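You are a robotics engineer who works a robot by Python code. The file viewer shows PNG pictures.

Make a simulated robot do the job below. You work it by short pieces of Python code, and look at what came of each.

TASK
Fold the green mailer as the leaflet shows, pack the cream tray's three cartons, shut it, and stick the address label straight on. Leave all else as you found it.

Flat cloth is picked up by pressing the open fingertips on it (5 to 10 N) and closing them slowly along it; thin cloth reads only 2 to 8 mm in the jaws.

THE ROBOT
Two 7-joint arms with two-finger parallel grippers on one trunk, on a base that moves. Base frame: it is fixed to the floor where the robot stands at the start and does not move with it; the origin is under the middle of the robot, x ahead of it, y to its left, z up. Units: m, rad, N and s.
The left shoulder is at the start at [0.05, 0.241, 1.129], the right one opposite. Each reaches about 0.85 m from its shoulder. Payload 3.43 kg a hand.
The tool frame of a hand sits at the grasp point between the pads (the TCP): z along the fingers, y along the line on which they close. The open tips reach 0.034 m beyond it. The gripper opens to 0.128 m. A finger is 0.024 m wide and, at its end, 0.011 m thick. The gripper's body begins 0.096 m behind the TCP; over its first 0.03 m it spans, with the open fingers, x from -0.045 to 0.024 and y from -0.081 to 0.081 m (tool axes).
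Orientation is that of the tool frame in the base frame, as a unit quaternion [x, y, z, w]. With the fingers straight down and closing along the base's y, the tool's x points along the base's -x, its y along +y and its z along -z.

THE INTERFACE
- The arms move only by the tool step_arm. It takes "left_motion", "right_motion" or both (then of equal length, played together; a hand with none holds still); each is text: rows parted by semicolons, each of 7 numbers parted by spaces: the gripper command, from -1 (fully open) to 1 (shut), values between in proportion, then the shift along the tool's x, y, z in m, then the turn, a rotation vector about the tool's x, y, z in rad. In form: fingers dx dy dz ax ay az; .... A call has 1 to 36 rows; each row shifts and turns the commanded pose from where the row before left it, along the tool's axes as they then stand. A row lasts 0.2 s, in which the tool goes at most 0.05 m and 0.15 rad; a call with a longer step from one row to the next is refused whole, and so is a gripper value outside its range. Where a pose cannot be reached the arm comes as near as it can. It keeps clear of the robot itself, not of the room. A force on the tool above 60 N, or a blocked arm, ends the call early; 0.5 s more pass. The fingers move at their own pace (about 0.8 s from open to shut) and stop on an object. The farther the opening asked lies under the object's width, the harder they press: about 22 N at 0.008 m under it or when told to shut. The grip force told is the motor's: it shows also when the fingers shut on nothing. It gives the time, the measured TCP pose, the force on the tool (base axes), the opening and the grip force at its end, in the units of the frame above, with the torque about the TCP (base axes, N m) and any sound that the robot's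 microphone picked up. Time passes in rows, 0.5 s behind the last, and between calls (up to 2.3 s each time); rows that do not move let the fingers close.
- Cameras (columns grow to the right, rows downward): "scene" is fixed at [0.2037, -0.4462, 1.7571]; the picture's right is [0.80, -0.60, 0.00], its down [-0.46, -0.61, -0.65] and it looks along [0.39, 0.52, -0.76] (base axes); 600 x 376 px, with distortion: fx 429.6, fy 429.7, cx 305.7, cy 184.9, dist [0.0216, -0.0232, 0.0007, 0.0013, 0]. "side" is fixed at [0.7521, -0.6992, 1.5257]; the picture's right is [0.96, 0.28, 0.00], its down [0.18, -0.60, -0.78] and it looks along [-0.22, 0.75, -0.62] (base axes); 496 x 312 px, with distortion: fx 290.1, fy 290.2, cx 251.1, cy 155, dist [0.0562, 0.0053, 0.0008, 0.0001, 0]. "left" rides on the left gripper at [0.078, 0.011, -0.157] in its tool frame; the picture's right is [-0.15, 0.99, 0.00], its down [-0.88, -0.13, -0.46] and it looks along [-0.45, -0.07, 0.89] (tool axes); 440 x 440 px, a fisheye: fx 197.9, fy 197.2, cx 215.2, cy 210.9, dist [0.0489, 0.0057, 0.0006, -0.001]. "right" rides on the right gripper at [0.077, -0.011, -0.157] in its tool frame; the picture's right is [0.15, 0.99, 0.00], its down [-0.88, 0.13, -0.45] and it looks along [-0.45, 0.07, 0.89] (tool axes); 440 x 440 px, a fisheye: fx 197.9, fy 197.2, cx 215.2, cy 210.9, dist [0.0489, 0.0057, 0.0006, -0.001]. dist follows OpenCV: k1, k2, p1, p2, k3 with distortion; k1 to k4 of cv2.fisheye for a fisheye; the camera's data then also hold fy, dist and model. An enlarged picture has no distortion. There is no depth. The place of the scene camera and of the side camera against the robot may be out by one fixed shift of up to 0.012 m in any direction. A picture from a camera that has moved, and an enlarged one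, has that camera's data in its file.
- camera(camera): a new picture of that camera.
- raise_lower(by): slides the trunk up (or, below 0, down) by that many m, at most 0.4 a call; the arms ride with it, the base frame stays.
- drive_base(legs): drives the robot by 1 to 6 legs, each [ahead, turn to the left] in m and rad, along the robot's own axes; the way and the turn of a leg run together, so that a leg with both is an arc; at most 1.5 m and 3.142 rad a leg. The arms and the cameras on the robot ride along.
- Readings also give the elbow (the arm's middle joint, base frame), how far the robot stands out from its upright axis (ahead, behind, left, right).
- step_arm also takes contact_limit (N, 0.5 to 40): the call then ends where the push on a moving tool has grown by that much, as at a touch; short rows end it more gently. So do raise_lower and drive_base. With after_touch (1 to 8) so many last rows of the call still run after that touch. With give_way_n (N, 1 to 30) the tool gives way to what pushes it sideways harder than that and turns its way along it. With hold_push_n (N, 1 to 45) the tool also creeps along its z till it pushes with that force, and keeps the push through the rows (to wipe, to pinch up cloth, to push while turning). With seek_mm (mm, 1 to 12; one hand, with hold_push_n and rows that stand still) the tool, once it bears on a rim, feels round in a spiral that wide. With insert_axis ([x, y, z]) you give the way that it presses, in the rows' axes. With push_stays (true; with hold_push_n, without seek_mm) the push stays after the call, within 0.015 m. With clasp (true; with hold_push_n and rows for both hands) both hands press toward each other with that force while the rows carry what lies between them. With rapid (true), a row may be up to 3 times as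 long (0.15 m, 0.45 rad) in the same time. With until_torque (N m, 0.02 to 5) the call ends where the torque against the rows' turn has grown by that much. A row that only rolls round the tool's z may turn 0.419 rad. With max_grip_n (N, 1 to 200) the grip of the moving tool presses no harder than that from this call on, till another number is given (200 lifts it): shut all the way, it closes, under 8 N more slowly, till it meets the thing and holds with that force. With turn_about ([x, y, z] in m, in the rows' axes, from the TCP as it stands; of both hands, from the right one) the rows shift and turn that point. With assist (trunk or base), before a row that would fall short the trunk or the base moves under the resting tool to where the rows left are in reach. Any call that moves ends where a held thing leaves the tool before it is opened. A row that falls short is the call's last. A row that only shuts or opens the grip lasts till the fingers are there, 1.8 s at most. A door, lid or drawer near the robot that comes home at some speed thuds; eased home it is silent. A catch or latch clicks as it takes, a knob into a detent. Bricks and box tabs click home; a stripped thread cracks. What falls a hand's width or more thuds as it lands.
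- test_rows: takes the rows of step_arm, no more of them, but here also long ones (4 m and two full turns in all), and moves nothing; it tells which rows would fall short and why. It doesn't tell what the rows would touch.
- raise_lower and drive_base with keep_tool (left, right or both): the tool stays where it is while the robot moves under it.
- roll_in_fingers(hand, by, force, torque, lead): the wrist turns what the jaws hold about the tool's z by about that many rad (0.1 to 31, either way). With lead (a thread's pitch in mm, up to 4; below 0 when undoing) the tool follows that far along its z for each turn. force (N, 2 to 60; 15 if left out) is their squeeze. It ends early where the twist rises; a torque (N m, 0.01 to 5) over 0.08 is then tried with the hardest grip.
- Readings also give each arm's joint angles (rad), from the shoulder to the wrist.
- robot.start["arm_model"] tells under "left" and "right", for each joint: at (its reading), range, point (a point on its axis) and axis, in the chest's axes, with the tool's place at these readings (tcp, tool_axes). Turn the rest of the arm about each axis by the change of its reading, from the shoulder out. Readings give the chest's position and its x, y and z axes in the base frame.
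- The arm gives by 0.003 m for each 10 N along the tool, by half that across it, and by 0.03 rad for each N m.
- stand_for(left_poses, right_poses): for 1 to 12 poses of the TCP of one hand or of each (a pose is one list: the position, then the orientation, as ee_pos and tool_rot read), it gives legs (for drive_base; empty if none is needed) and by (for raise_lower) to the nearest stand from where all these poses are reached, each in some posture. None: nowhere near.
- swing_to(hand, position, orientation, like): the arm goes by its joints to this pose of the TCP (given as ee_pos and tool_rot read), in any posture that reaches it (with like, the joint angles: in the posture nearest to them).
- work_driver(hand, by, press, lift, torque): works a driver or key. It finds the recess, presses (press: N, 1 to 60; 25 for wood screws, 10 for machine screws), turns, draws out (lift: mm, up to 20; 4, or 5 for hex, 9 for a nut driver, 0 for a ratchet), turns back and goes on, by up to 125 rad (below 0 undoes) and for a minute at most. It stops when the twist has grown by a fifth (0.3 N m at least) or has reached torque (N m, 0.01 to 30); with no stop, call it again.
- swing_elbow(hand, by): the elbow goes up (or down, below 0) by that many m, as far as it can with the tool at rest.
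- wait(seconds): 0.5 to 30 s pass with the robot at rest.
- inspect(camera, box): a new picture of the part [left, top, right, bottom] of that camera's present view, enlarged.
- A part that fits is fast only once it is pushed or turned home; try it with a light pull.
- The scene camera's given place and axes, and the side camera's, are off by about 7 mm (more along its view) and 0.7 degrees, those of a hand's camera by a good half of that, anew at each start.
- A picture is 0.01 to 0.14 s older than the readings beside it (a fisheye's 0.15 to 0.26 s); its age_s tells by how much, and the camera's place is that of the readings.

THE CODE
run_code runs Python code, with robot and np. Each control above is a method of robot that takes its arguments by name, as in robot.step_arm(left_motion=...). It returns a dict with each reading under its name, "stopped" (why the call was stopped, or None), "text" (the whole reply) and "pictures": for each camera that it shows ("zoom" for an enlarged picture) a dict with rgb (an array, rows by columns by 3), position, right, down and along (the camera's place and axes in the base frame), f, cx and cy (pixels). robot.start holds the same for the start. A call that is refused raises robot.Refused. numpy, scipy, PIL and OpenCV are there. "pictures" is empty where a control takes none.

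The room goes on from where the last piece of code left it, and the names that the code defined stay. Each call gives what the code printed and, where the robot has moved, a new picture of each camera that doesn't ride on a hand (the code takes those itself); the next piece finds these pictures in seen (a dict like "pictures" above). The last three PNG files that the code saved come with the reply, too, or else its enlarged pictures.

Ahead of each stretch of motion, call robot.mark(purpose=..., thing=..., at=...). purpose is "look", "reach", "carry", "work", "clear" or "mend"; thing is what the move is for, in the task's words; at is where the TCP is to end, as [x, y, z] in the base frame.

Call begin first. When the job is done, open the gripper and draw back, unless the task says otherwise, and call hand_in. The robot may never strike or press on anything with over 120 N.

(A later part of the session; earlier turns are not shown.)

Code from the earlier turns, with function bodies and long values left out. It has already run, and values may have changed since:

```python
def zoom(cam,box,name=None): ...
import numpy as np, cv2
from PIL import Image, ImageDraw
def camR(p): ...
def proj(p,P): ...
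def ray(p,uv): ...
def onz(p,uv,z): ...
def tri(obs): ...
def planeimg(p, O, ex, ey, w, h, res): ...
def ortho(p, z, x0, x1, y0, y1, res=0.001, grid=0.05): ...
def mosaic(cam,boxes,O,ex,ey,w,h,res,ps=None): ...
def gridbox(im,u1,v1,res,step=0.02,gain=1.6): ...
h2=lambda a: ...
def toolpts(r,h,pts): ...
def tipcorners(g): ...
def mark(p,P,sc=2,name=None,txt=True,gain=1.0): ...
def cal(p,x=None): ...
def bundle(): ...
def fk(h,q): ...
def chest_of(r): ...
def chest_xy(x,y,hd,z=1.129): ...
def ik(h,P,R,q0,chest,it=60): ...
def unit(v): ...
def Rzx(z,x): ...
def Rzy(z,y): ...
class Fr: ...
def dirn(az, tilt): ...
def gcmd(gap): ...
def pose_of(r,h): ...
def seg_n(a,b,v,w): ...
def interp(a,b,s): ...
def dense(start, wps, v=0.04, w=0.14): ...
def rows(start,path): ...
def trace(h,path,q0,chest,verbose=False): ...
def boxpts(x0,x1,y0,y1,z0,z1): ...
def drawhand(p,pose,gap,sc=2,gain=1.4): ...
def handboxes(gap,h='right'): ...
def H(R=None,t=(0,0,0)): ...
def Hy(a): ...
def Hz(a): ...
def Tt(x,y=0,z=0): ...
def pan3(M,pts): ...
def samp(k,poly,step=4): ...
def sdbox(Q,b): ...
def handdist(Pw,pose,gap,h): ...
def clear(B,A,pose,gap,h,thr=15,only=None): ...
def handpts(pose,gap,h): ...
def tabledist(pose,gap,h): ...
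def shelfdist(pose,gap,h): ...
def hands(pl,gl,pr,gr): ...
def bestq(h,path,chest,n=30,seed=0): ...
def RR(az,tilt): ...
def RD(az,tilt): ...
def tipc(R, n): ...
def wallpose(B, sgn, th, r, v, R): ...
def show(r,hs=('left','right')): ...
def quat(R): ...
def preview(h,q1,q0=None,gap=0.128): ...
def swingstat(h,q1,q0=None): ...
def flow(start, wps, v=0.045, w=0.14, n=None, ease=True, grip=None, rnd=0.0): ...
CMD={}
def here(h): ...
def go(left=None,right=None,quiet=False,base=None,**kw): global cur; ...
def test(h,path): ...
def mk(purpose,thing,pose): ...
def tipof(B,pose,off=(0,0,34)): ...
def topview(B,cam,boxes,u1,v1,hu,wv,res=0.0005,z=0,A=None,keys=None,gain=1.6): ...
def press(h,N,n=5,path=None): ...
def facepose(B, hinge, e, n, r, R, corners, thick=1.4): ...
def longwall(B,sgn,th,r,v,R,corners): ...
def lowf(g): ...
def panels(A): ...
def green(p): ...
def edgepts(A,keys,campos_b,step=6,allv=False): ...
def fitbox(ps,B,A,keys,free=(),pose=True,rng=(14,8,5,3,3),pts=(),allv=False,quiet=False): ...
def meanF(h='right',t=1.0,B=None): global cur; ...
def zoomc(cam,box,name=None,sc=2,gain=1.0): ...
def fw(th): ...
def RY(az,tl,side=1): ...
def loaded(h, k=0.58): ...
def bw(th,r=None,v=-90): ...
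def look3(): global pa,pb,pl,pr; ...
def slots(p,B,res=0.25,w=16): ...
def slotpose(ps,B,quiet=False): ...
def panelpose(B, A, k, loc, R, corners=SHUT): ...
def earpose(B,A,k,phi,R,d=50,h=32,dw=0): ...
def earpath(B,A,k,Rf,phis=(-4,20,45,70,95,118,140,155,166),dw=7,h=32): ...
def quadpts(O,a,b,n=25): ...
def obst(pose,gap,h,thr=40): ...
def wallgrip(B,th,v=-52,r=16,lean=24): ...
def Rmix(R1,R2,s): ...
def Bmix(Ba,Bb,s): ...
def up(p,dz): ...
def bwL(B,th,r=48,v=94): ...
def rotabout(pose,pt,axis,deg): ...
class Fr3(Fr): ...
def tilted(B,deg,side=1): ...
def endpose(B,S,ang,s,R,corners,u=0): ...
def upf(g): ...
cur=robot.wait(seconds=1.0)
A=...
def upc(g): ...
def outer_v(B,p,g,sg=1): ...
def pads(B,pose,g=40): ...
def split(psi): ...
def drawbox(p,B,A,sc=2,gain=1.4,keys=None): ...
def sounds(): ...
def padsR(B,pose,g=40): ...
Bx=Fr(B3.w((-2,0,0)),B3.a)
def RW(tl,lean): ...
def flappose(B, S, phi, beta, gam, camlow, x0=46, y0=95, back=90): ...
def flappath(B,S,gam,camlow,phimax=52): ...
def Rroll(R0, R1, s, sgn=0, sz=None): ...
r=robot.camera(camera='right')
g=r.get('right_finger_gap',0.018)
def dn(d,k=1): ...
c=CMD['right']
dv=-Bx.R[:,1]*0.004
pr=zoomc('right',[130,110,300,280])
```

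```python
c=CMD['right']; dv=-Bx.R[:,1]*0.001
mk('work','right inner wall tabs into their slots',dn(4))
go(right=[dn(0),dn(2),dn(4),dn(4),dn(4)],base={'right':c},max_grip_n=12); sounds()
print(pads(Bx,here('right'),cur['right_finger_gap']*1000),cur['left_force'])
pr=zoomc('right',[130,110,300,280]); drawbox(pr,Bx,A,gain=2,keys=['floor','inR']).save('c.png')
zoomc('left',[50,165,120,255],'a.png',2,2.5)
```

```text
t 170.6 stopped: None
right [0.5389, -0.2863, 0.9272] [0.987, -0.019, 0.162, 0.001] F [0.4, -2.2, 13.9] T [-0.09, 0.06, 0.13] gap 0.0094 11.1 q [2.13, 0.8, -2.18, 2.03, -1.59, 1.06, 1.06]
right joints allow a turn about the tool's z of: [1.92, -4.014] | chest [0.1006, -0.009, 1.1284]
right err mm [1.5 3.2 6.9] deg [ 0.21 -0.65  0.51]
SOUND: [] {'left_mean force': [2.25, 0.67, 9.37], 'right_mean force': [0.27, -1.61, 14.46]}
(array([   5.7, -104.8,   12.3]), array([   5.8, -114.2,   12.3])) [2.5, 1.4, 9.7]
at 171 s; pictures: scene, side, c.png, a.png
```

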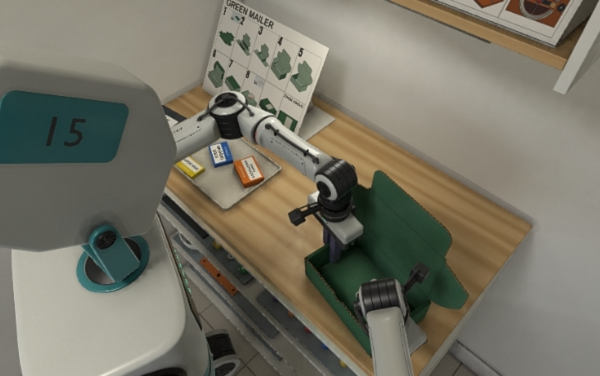

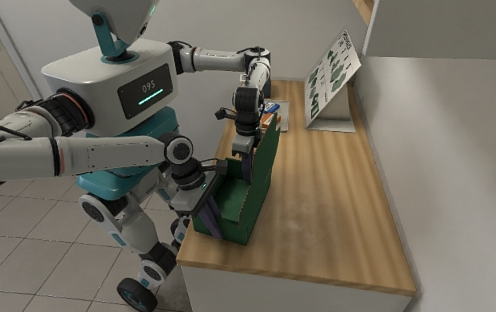

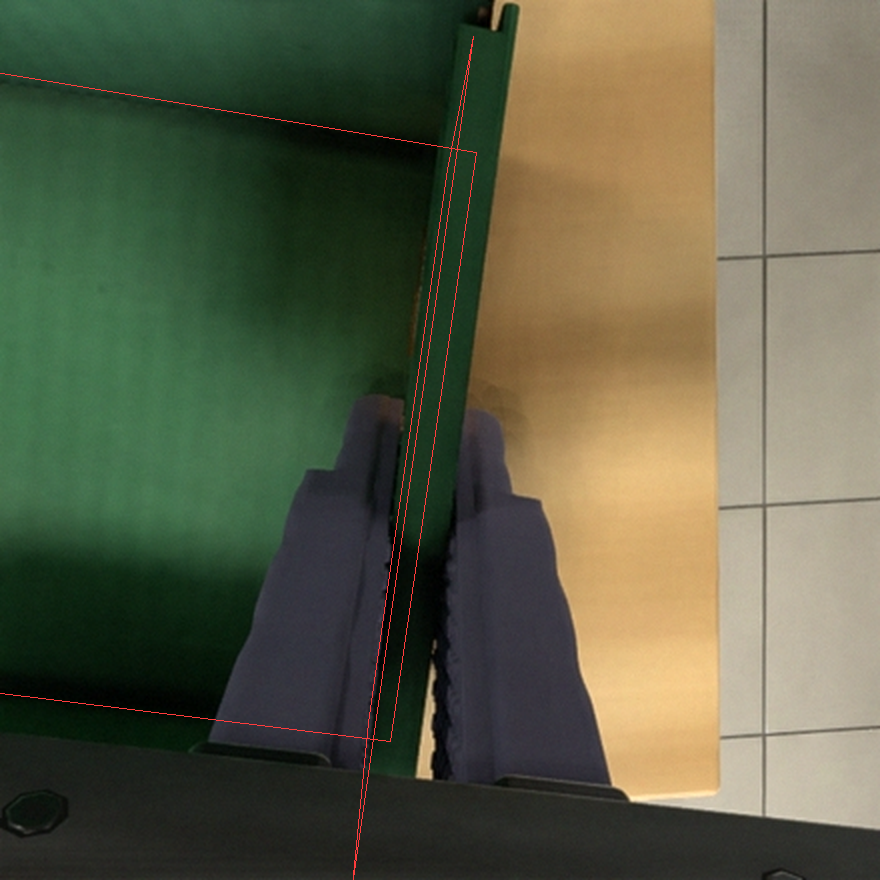

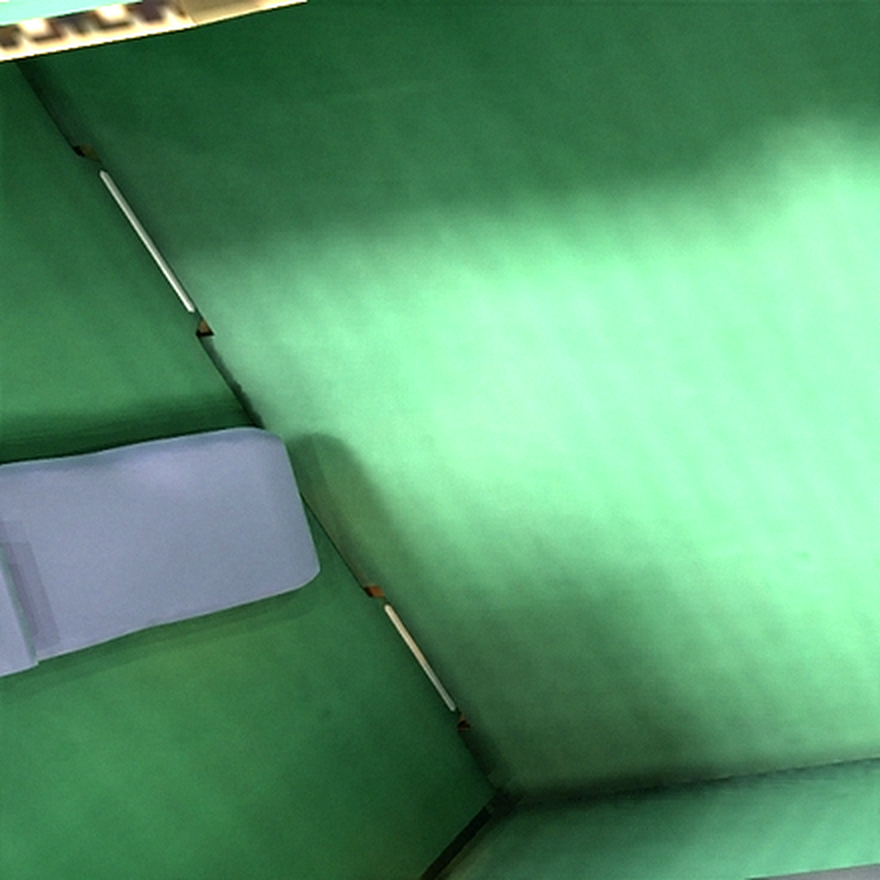

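```python
pl=zoomc('left',[50,165,120,255])
def around(cam,P,half,name,gain=2.5):
    p=cal(dict(robot.camera(camera=cam)['pictures'][cam],cam=cam)); uv=proj(p,P)[0]
    return zoomc(cam,[int(uv[0]-half),int(uv[1]-half),int(uv[0]+half),int(uv[1]+half)],name,2,gain)
z1=around('left',Bx.w((-37.7,-105,0)),18,'a.png'); z2=around('right',Bx.w((-37.7,105,0)),18,'b.png',3.5); z3=around('right',Bx.w((65,-108,72)),25,'c.png',3)
print(Bx.b(z1['position']).round(),Bx.b(z2['position']).round())
```

```text
[-78. 121. 209.] [  15. -104.  214.]
at 171 s; pictures: a.png, b.png, c.png
```

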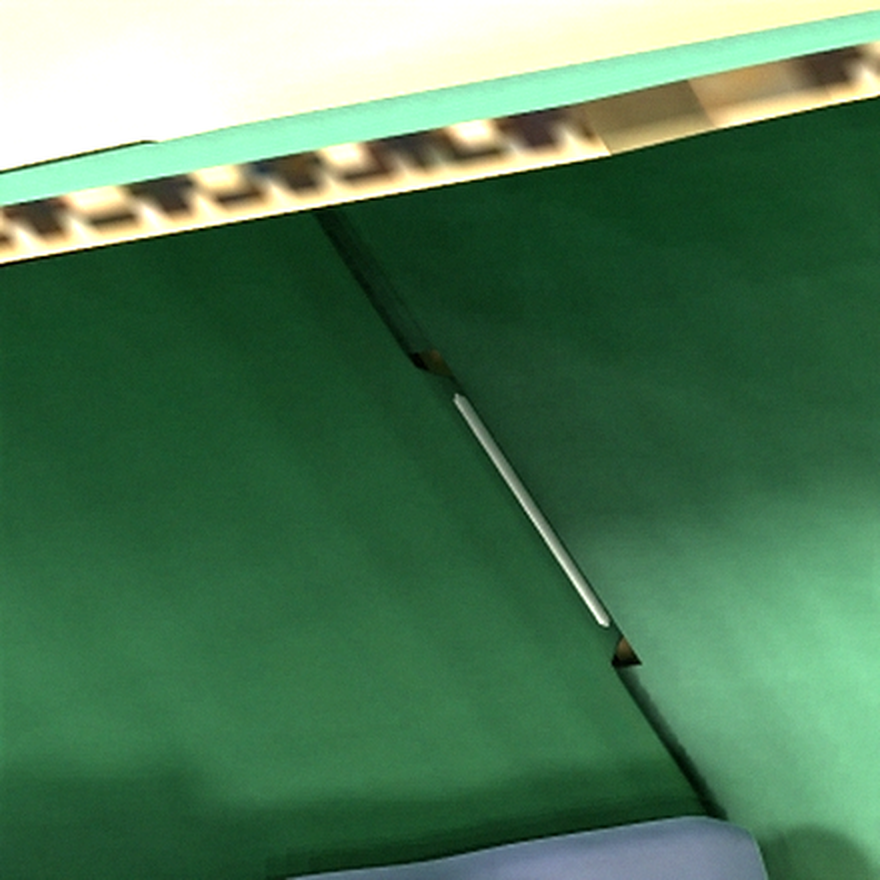

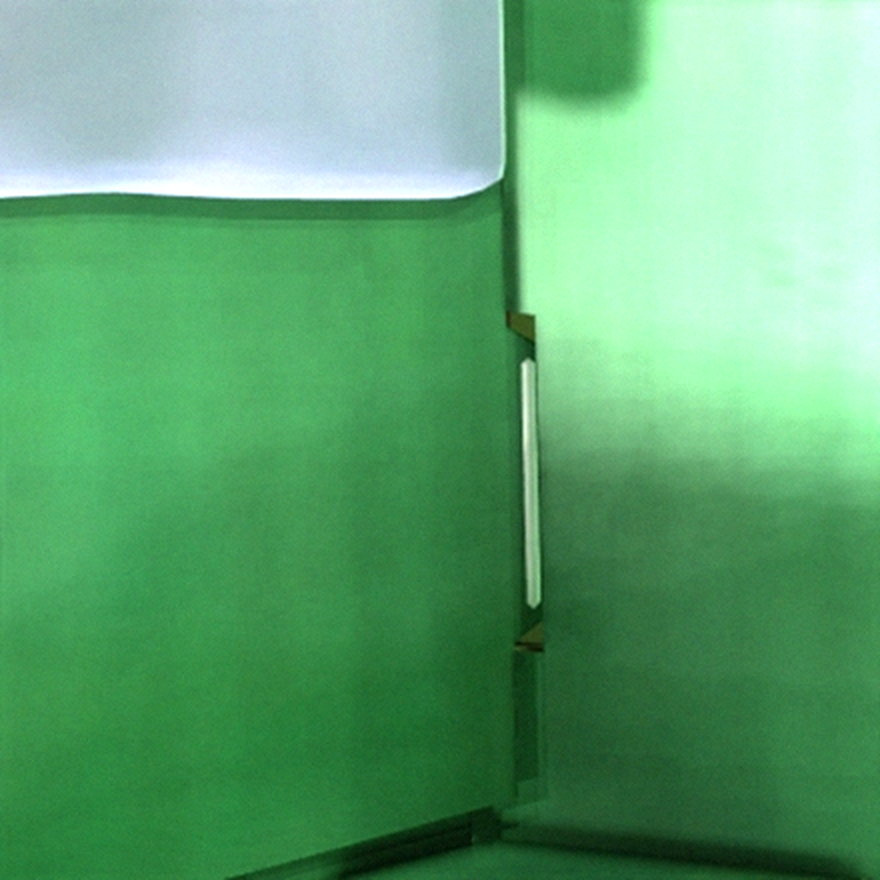

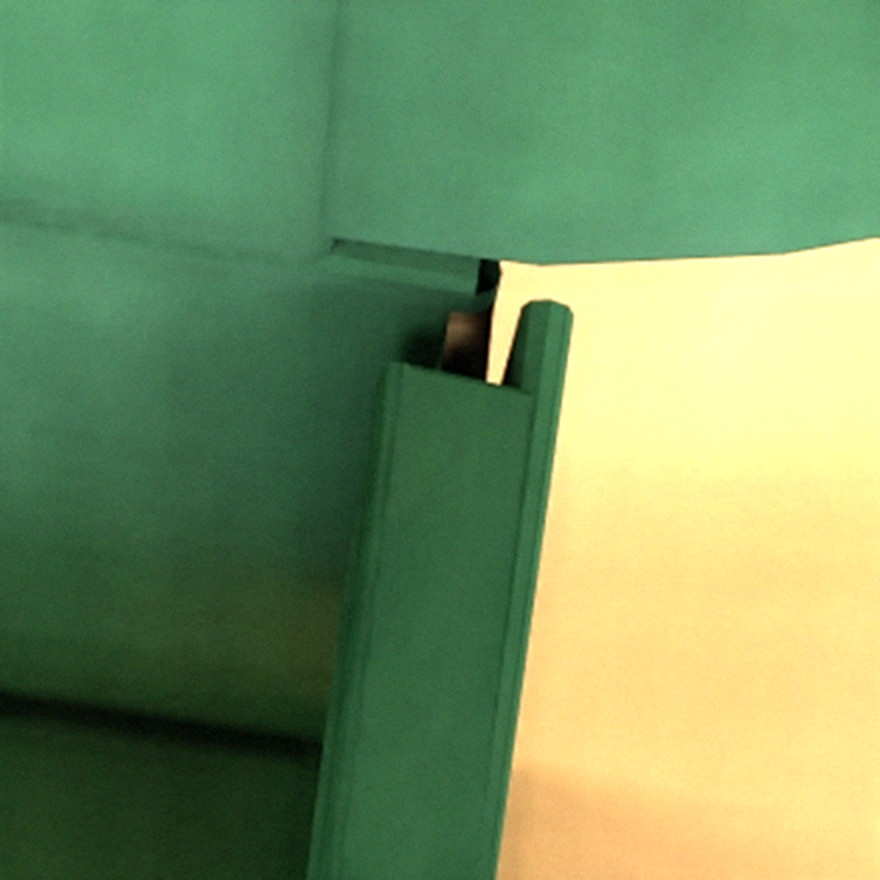

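```python
ims=[]
for cam,u,v in (('left',-37.7,-105.4),('left',37.7,-105.4),('right',-37.7,105.4),('right',37.7,105.4)):
    z=around(cam,Bx.w((u,v,0)),18,None)
    im=planeimg(z,Bx.w((u-26,v,9)),Bx.R[:,0],-Bx.R[:,2],1040,340,0.00005).astype(float); im=(im/np.percentile(im[...,1],70)*130).clip(0,255)
    ims.append(im.astype(np.uint8))
Image.fromarray(np.vstack(ims)).save('a.png')
```

```text
at 171 s; pictures: a.png
```

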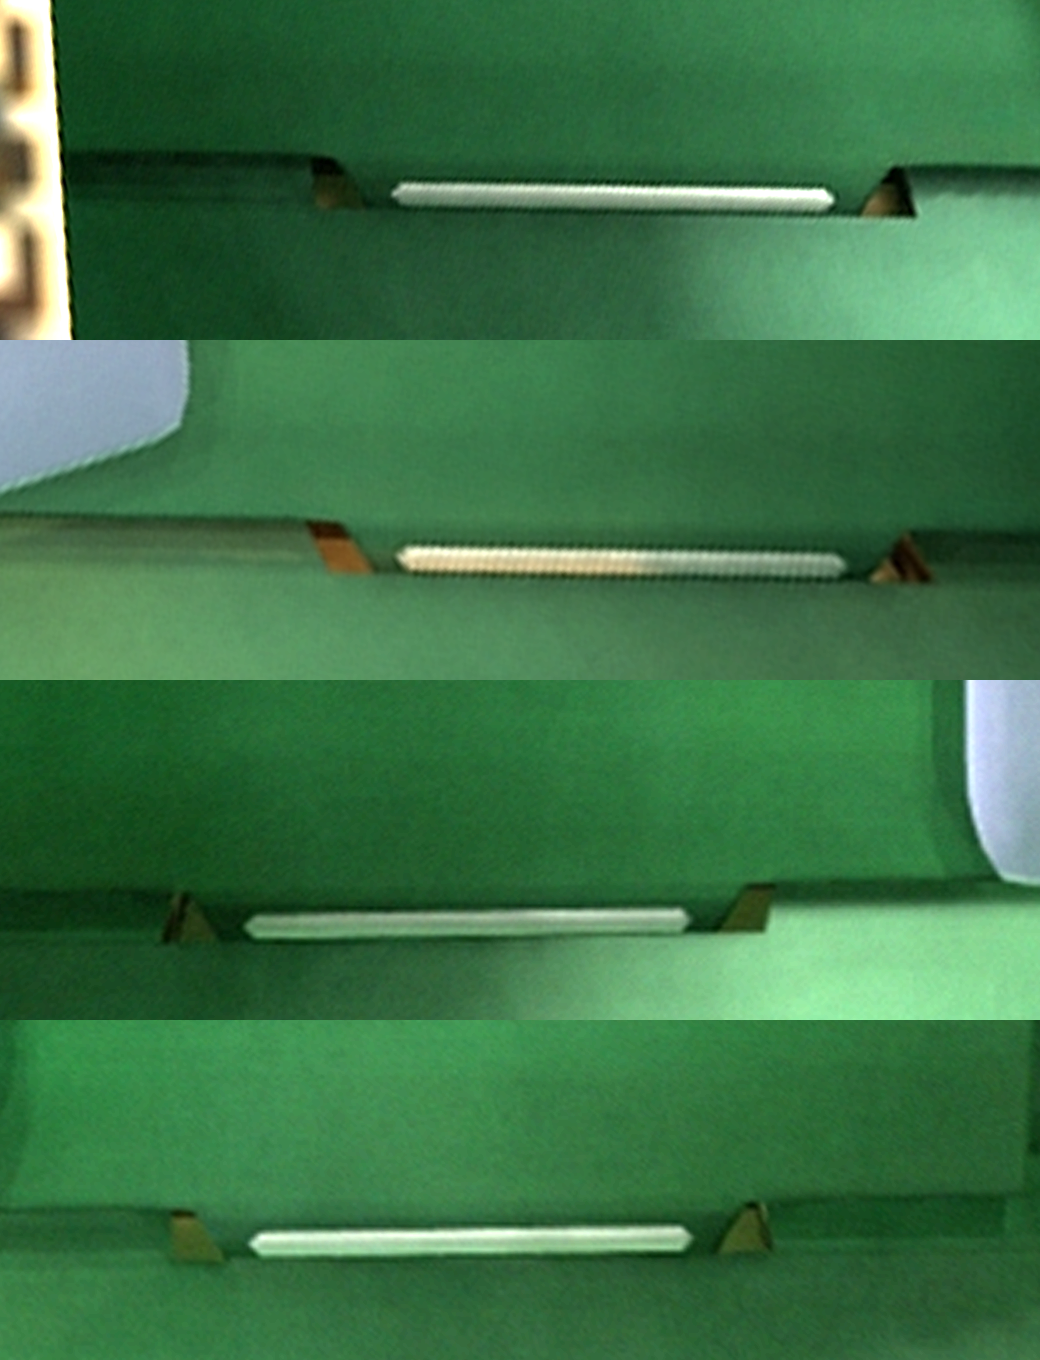

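```python
c=CMD['right']; dv=Bx.R[:,1]*0.001
mk('work','right inner wall tabs into their slots',dn(11))
go(right=[dn(0),dn(2),dn(5),dn(8),dn(11),dn(11),dn(11)],base={'right':c},max_grip_n=200); sounds()
print(pads(Bx,here('right'),cur['right_finger_gap']*1000),cur['left_force'])
def tabs(lst,name='a.png',B=None):
    B=B or Bx; ims=[]
    for cam,u,v in lst:
        z=around(cam,B.w((u,v,0)),18,None)
        im=planeimg(z,B.w((u-26,v,9)),B.R[:,0],-B.R[:,2],1040,340,0.00005).astype(float); ims.append((im/np.percentile(im[...,1],70)*130).clip(0,255).astype(np.uint8))
    Image.fromarray(np.vstack(ims)).save(name)
tabs((('left',-37.7,-105.4),('left',37.7,-105.4),('right',-37.7,105.4),('right',37.7,105.4)))
```

```text
t 172.1 stopped: None
right [0.5373, -0.2869, 0.9221] [0.987, -0.018, 0.162, 0.001] F [-3.8, -4.8, 26.1] T [-0.17, 0.05, 0.06] gap 0.009 22.3 q [2.12, 0.79, -2.18, 2.02, -1.6, 1.06, 1.06]
right joints allow a turn about the tool's z of: [1.92, -4.014] | chest [0.1011, -0.0082, 1.1292]
right err mm [-0.1  1.6 12.8] deg [ 0.19 -0.65  0.62]
SOUND: [] {'left_mean force': [3.57, -0.73, 8.68], 'right_mean force': [-4.1, -3.76, 26.89]}
(array([   4.1, -105.7,    7.2]), array([   4.2, -114.7,    7.2])) [3.8, -0.5, 7.9]
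at 172 s; pictures: scene, side, a.png
```

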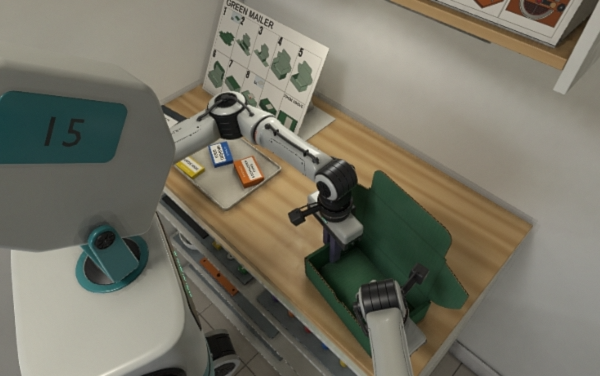

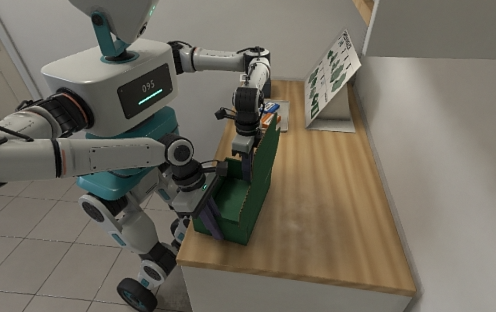

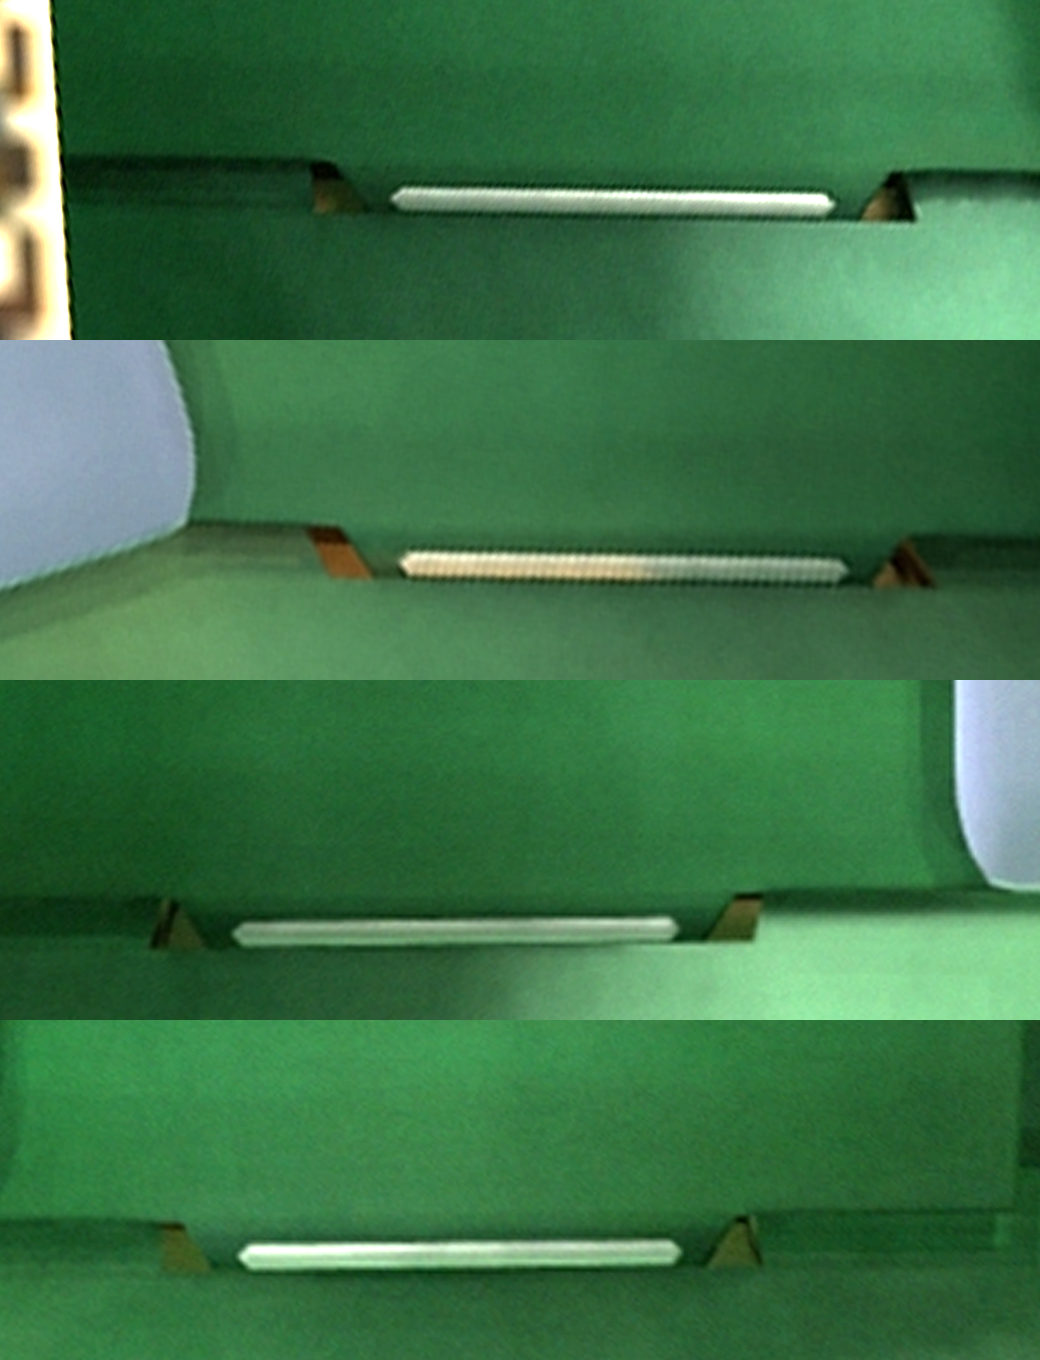

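```python
def plan_(cam,c,z,half=18,w=30,res=0.05,B=None):
    B=B or Bx; q=around(cam,B.w((c[0],c[1],z)),half,None); n=int(w/res)
    im=planeimg(q,B.w((c[0]+w/2,c[1]+w/2,z)),-B.R[:,1],-B.R[:,0],n,n,res/1000).astype(float)
    return (255*(im/255*1.6).clip(0,1)**0.7).astype(np.uint8)
a=np.hstack([plan_('left',(-67,110),73,28),plan_('right',(67,-110),73,28)])
b=np.hstack([plan_('right',(37.7,-107),0,28,40,40/600),plan_('scene',(-67,110),73,12)])
Image.fromarray(np.vstack([a,b])).save('a.png')
around('side',Bx.w((70,-112,40)),22,'b.png',2.0)
```

```text
at 172 s; pictures: a.png, b.png
```

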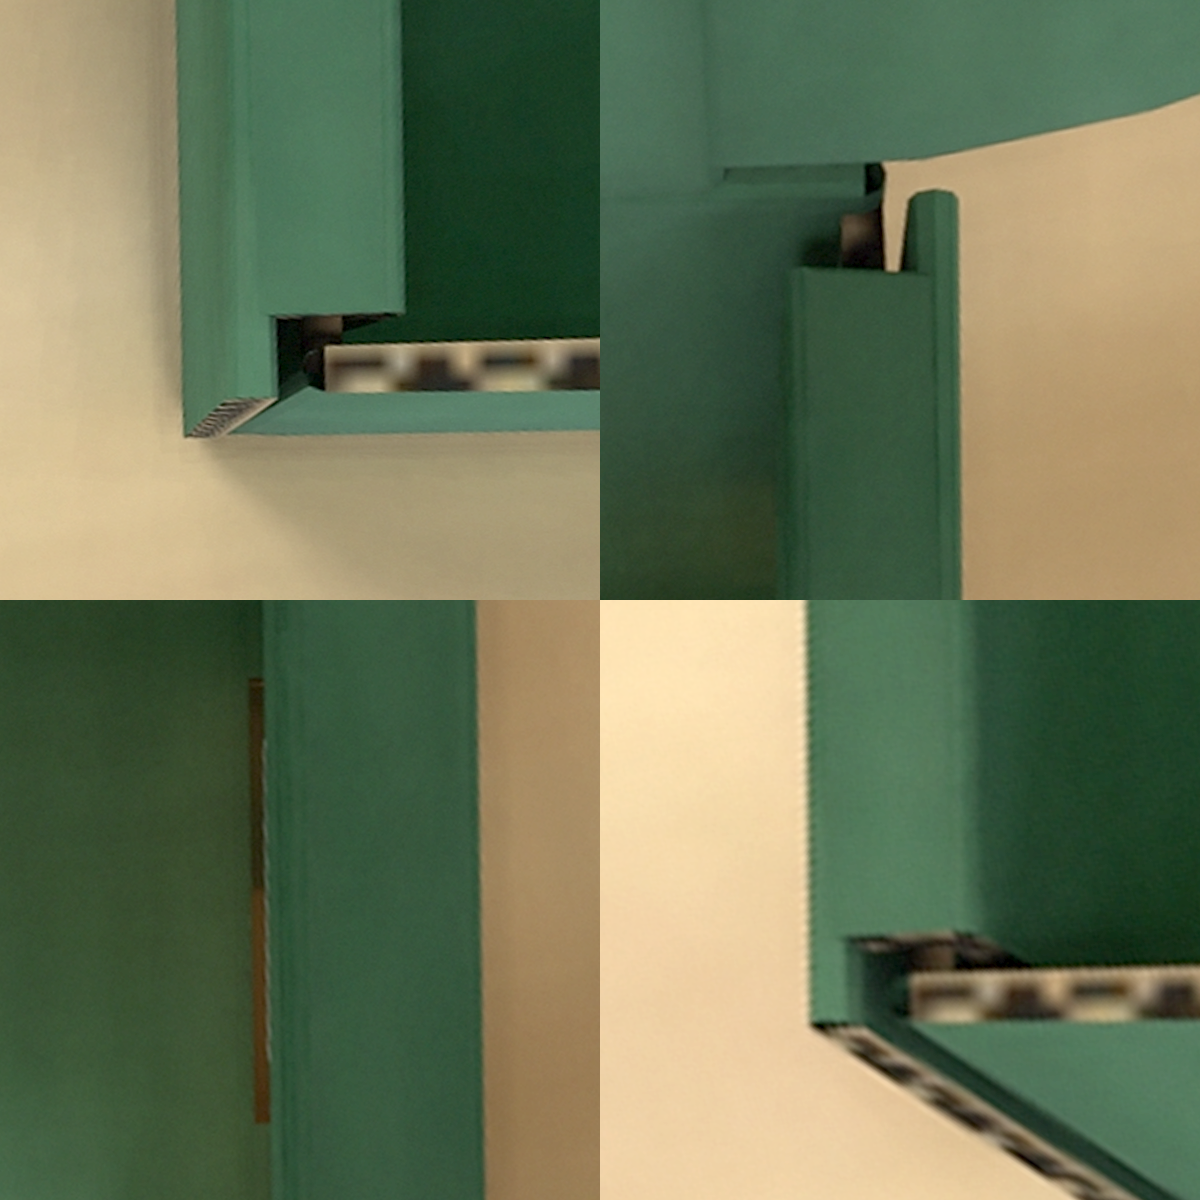

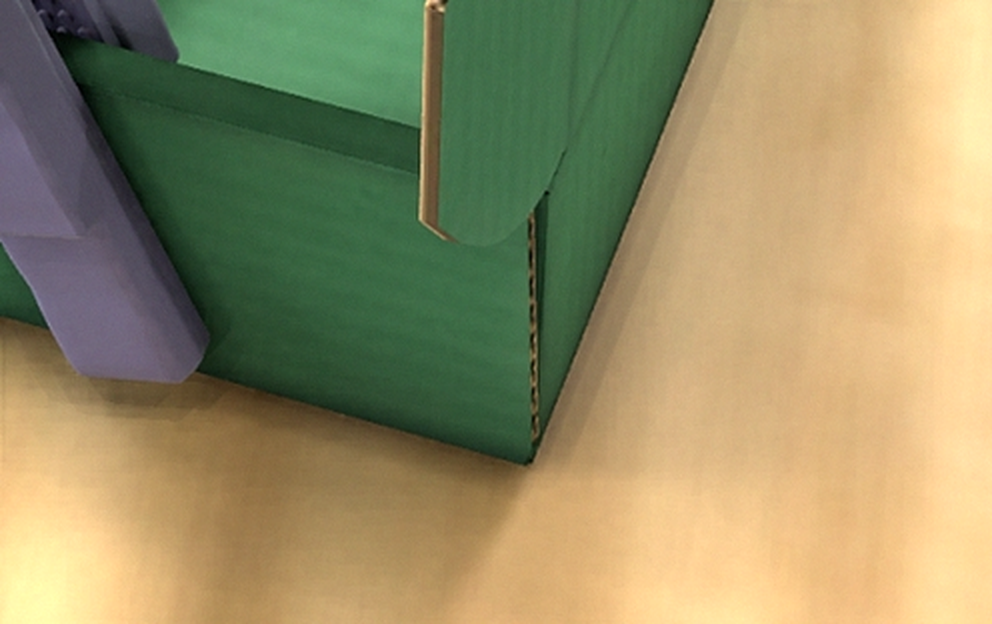

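```python
c=CMD['right']; m=here('right'); G20=gcmd(0.020)
tgt=(m[0]+Bx.R@np.array([0,-0.0008,0.0008]),c[1])
mk('clear','right inner wall of the mailer',tgt)
go(right=[interp(c,tgt,0.5)+(1,),tgt+(1,),tgt+(G20,)],base={'right':c}); sounds()
print(pads(Bx,here('right'),cur['right_finger_gap']*1000),cur['left_force'])
tabs((('left',-37.7,-105.4),('left',37.7,-105.4),('right',-37.7,105.4),('right',37.7,105.4)))
pr=zoomc('right',[130,110,300,280]); drawbox(pr,Bx,A,gain=2,keys=['floor']).save('c.png')
```

```text
t 174.1 stopped: None
right [0.5357, -0.2864, 0.9202] [0.988, -0.021, 0.152, 0.001] F [-0.5, -0.2, -1.3] T [-0.02, -0.03, -0.04] gap 0.0199 0.0 q [2.11, 0.79, -2.18, 2.02, -1.59, 1.07, 1.06]
right joints allow a turn about the tool's z of: [1.92, -4.014] | chest [0.1007, -0.0101, 1.1293]
right err mm [-1.6  1.3 -2.7] deg [0.28 0.5  0.28]
SOUND: [] {}
(array([  1.8, -99.9,   5.1]), array([   1.9, -119.8,    5. ])) [1.1, 1.5, 9.5]
at 174 s; pictures: scene, side, a.png, c.png
```

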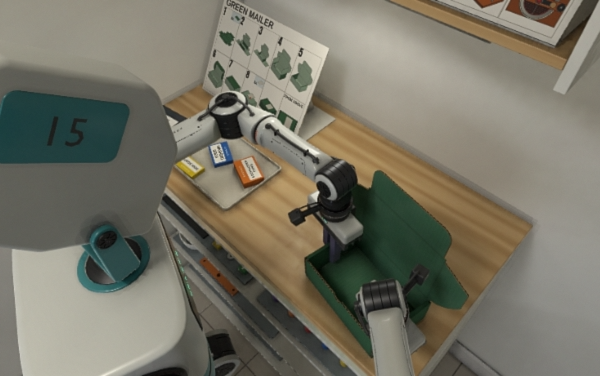

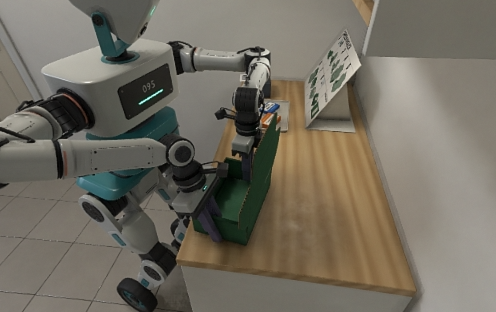

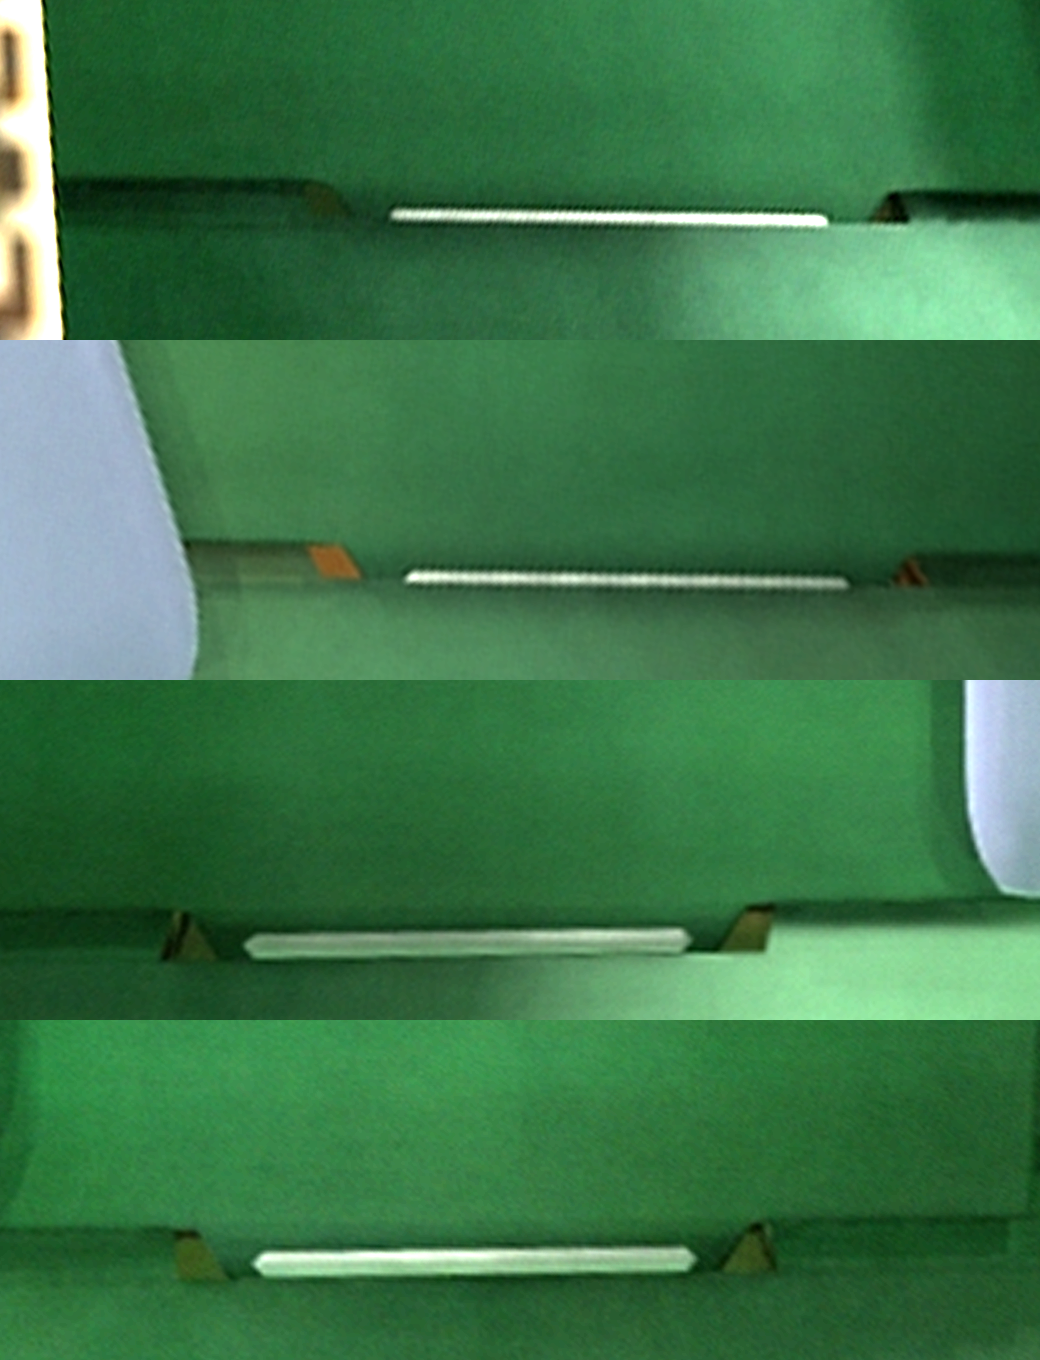

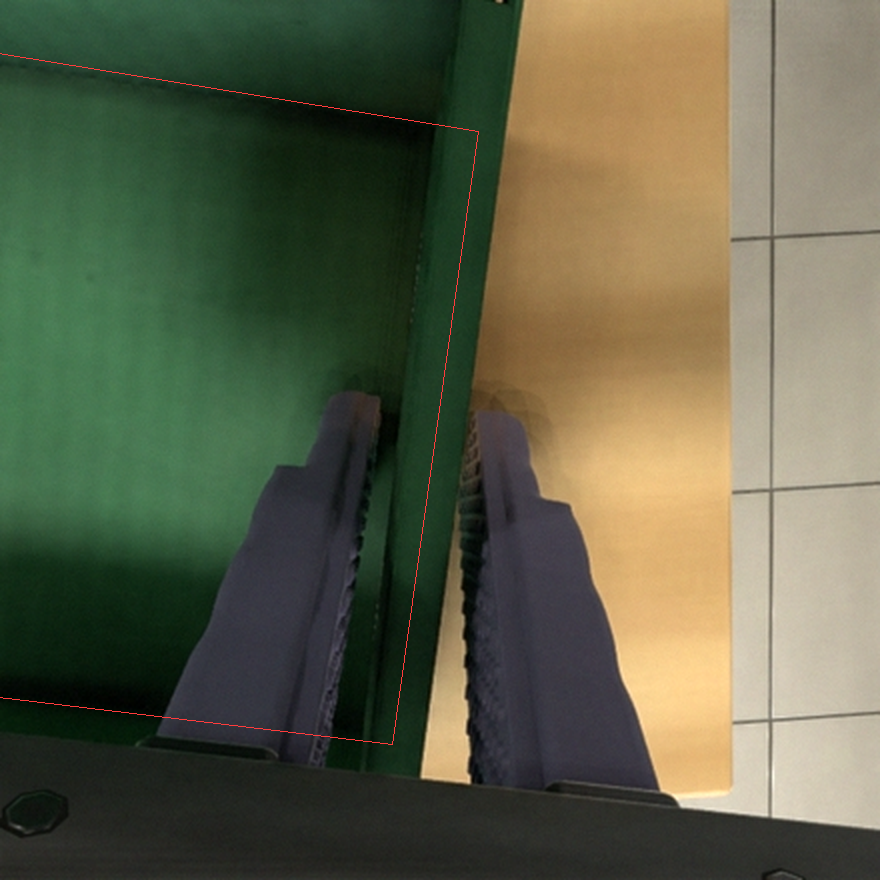

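```python
R0=RW(0,18); c=here('right')
q1=Bx.pose((4,-110,80),R0); q2=Bx.pose((9,-116,88),R0); q3=Bx.pose((11,-120.3,81),R0)
pp=flow(c,[q1,q2],v=0.03,ease=False)+[q3+(None,)]+[Bx.pose((11,-120.3,z),R0)+(None,) for z in (77,73,70,67,67,67)]
print([clear(Bx,A,p,0.02,'right',thr=8) for p in pp[:6]])
mk('work','top of the right end wall',pp[-1])
go(right=pp); sounds()
print(pads(Bx,here('right'),cur['right_finger_gap']*1000),cur['left_force'])
tabs((('left',-37.7,-105.4),('left',37.7,-105.4),('right',-37.7,105.4),('right',37.7,105.4)))
pr=zoomc('right',[170,170,270,270],'c.png',2,2)
```

```text
[{'outR': (np.float64(5.9), 'tip+'), 'stripR': (np.float64(5.7), 'fing-'), 'inR': (np.float64(5.7), 'fing-')}, {'outR': (np.float64(6.0), 'tip+'), 'stripR': (np.float64(5.8), 'tip-'), 'inR': (np.float64(5.8), 'tip-')}, {}, {'outR': (np.float64(4.4), 'tip-'), 'stripR': (np.float64(3.7), 'tip-'), 'inR': (np.float64(3.7), 'tip-')}, {'outR': (np.float64(1.8), 'tip-'), 'stripR': (np.float64(-0.2), 'tip-'), 'inR': (np.float64(-0.1), 'tip-')}, {'outR': (np.float64(1.7), 'tip-'), 'stripR': (np.float64(-3.4), 'tip-'), 'inR': (np.float64(-3.4), 'tip-')}]
t 176.2 stopped: None
right [0.5425, -0.2963, 0.992] [0.987, -0.021, 0.159, 0.0] F [-6.0, -0.7, 17.1] T [0.18, 0.21, 0.06] gap 0.0195 0.0 q [2.23, 0.82, -2.1, 1.96, -1.42, 1.19, 0.92]
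right joints allow a turn about the tool's z of: [2.094, -3.84] | chest [0.0995, -0.0069, 1.1283]
right err mm [-1.5  0.8 10. ] deg [ 0.37 -0.31  0.3 ]
SOUND: [] {'left_mean force': [3.21, 0.13, 9.25], 'right_mean force': [-5.28, -1.13, 17.38]}
(array([   9.5, -109.6,   77.1]), array([   9.6, -129.1,   77. ])) [3.0, -0.5, 9.3]
at 176 s; pictures: scene, side, a.png, c.png
```

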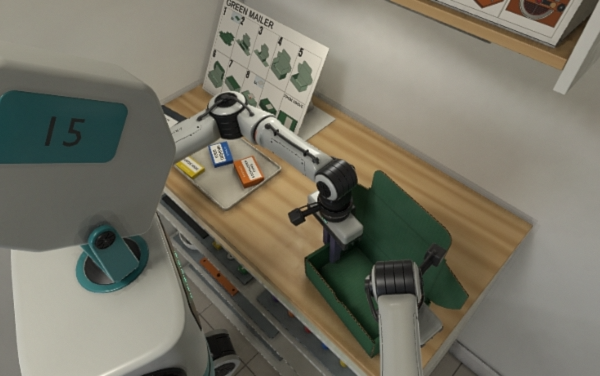

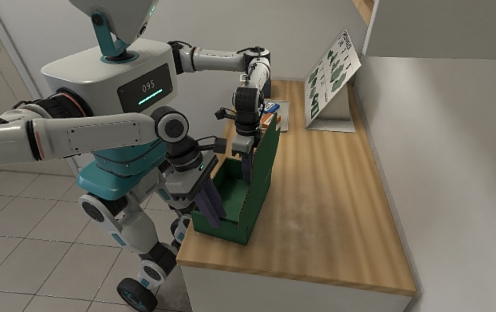

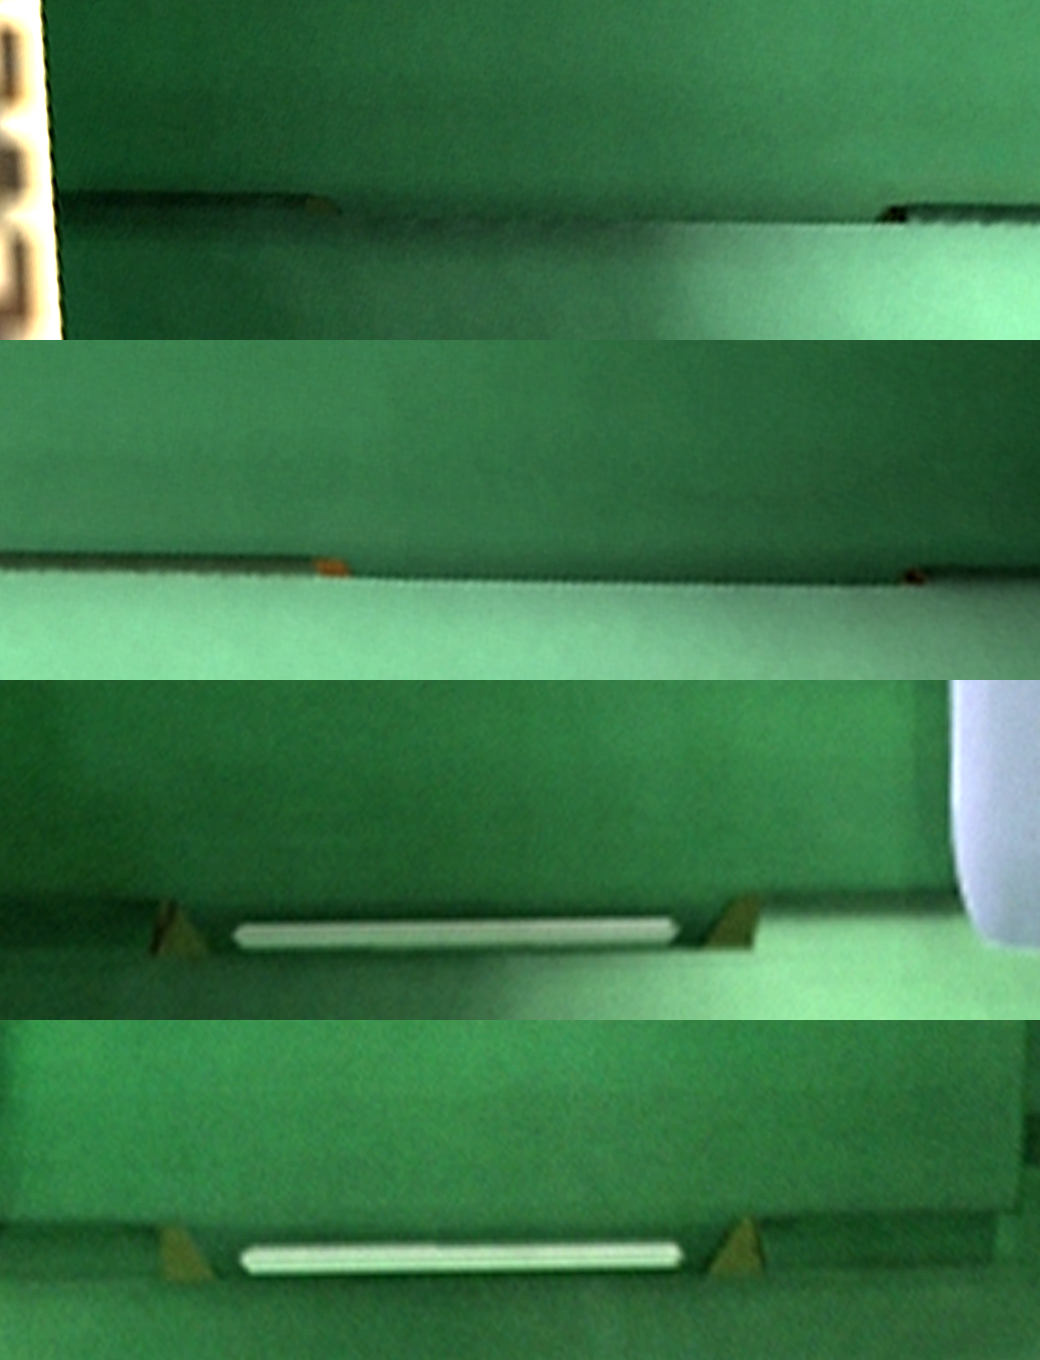

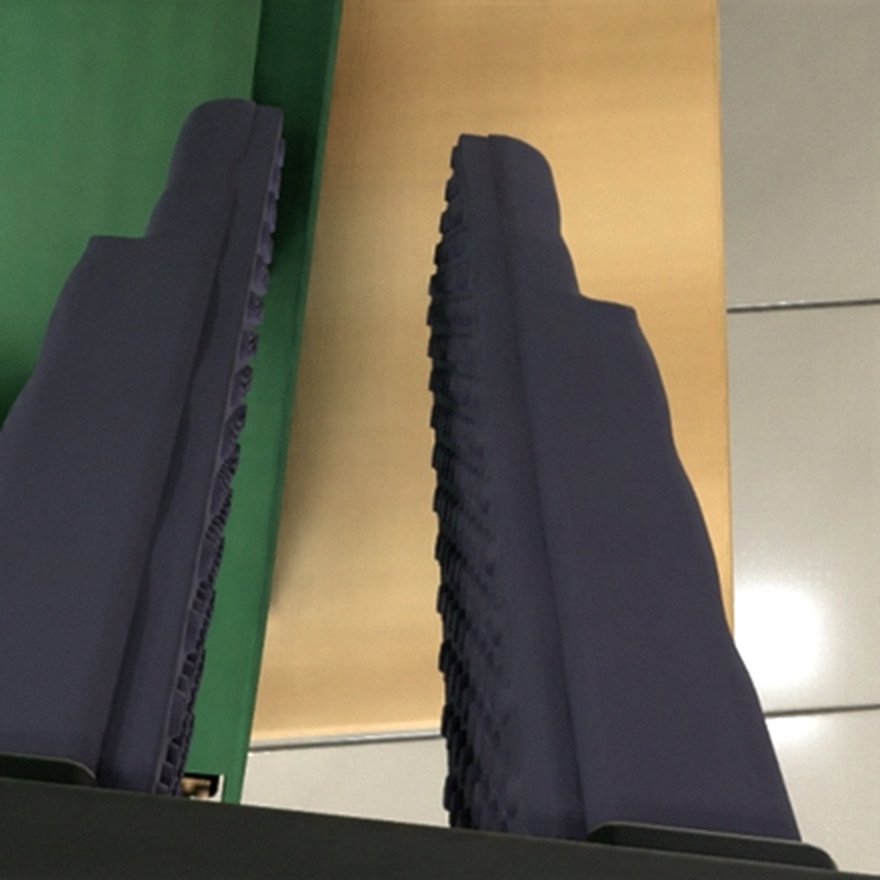

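```python
print(cur.keys())
r=robot.inspect(camera='left',box=[50,165,120,255]); print(r['text'])
Rq=Bx.R.T@here('left')[1]
for tl in (25,35):
    p=Bx.pose((-5,-97,24),RY(-90,tl)); print(tl,hands(p,0.003,here('right'),0.02),clear(Bx,A,p,0.003,'left',thr=25))
    print(trace('left',flow(here('left'),[Bx.pose((-2,110,85),Rq),Bx.pose((-2,40,90),RY(-90,12)),p]),cur['left_joint angles'],chest_of(cur))[-1][:2])
```

```text
dict_keys(['stopped', 'text', 'time_s', 'left_ee_pos', 'left_tool_rot', 'left_force', 'left_mean force', 'left_wrist_torque', 'left_finger_gap', 'left_grasp_force', 'left_joint angles', 'left_elbow', 'right_ee_pos', 'right_tool_rot', 'right_force', 'right_mean force', 'right_wrist_torque', 'right_finger_gap', 'right_grasp_force', 'right_joint angles', 'right_elbow', "right joints allow a turn about the tool's z of", 'trunk travel left (down, up)', 'robot x, y, heading', 'stands out', 'chest position', 'chest axes', 'pictures'])
3.82 times; it has an f, cx and cy of its own
25 (np.float64(-15.6), 'body') {'floor': (np.float64(19.1), 'tip+'), 'earFR': (np.float64(0.8), 'tip-'), 'earBR': (np.float64(0.9), 'tip-'), 'outR': (np.float64(3.9), 'tip-'), 'stripR': (np.float64(10.7), 'fing-'), 'inR': (np.float64(-1.0), 'tip-')}
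(array([ 1.53059853, -0.05242206, -1.4396525 ,  1.22740592,  1.56604579,
       -1.25387702,  1.39049678]), np.float64(1.8751132120451085e-08))
35 (np.float64(1.3), 'body') {'floor': (np.float64(17.3), 'tip+'), 'earFR': (np.float64(1.8), 'tip-'), 'earBR': (np.float64(1.9), 'tip-'), 'outR': (np.float64(4.8), 'tip-'), 'stripR': (np.float64(19.0), 'fing-'), 'inR': (np.float64(-0.5), 'tip-')}
(array([ 1.44219173,  0.08271789, -1.40615248,  1.39332507,  1.51785284,
       -1.09617674,  1.39812343]), np.float64(1.3669829743042771e-08))
at 176 s; pictures: 466_zoom.png
```

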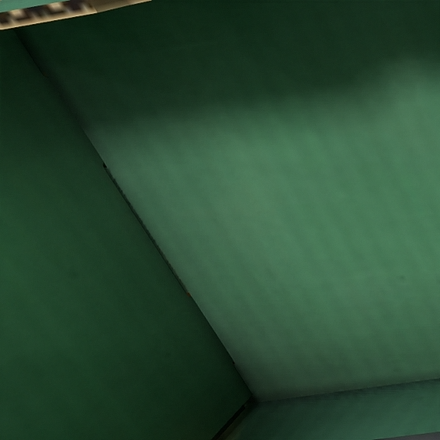

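```python
c=CMD['left']; m=here('left')
tgt=(m[0]+np.array([0,0,0.001]),c[1]); base=(m[0]+np.array([-0.0012,0,-0.0045]),c[1])
mk('clear','left end wall of the mailer',tgt)
go(left=[tgt+(1,),tgt+(G20,)],base={'left':base}); sounds()
print(pads(Bx,here('left'),cur['left_finger_gap']*1000),cur['right_force'])
tabs((('left',-37.7,-105.4),('left',37.7,-105.4),('right',-37.7,105.4),('right',37.7,105.4)))
```

```text
t 178.0 stopped: None
left [0.5563, -0.0669, 0.929] [0.026, 1.0, -0.002, 0.003] F [0.5, -0.2, -0.3] T [-0.03, 0.01, 0.01] gap 0.0201 0.0 q [1.62, 0.26, -1.52, 1.54, 1.61, -1.63, 1.4]
left joints allow a turn about the tool's z of: [4.363, -1.571] | chest [0.0997, -0.007, 1.1281]
left err mm [ 1.2  0.5 -0.4] deg [-0.24 -0.34 -0.3 ]
SOUND: [] {}
(array([  2.2, 100. ,  12.3]), array([  2.3, 120.1,  12.3])) [-5.7, -0.8, 18.1]
at 178 s; pictures: scene, side, a.png
```

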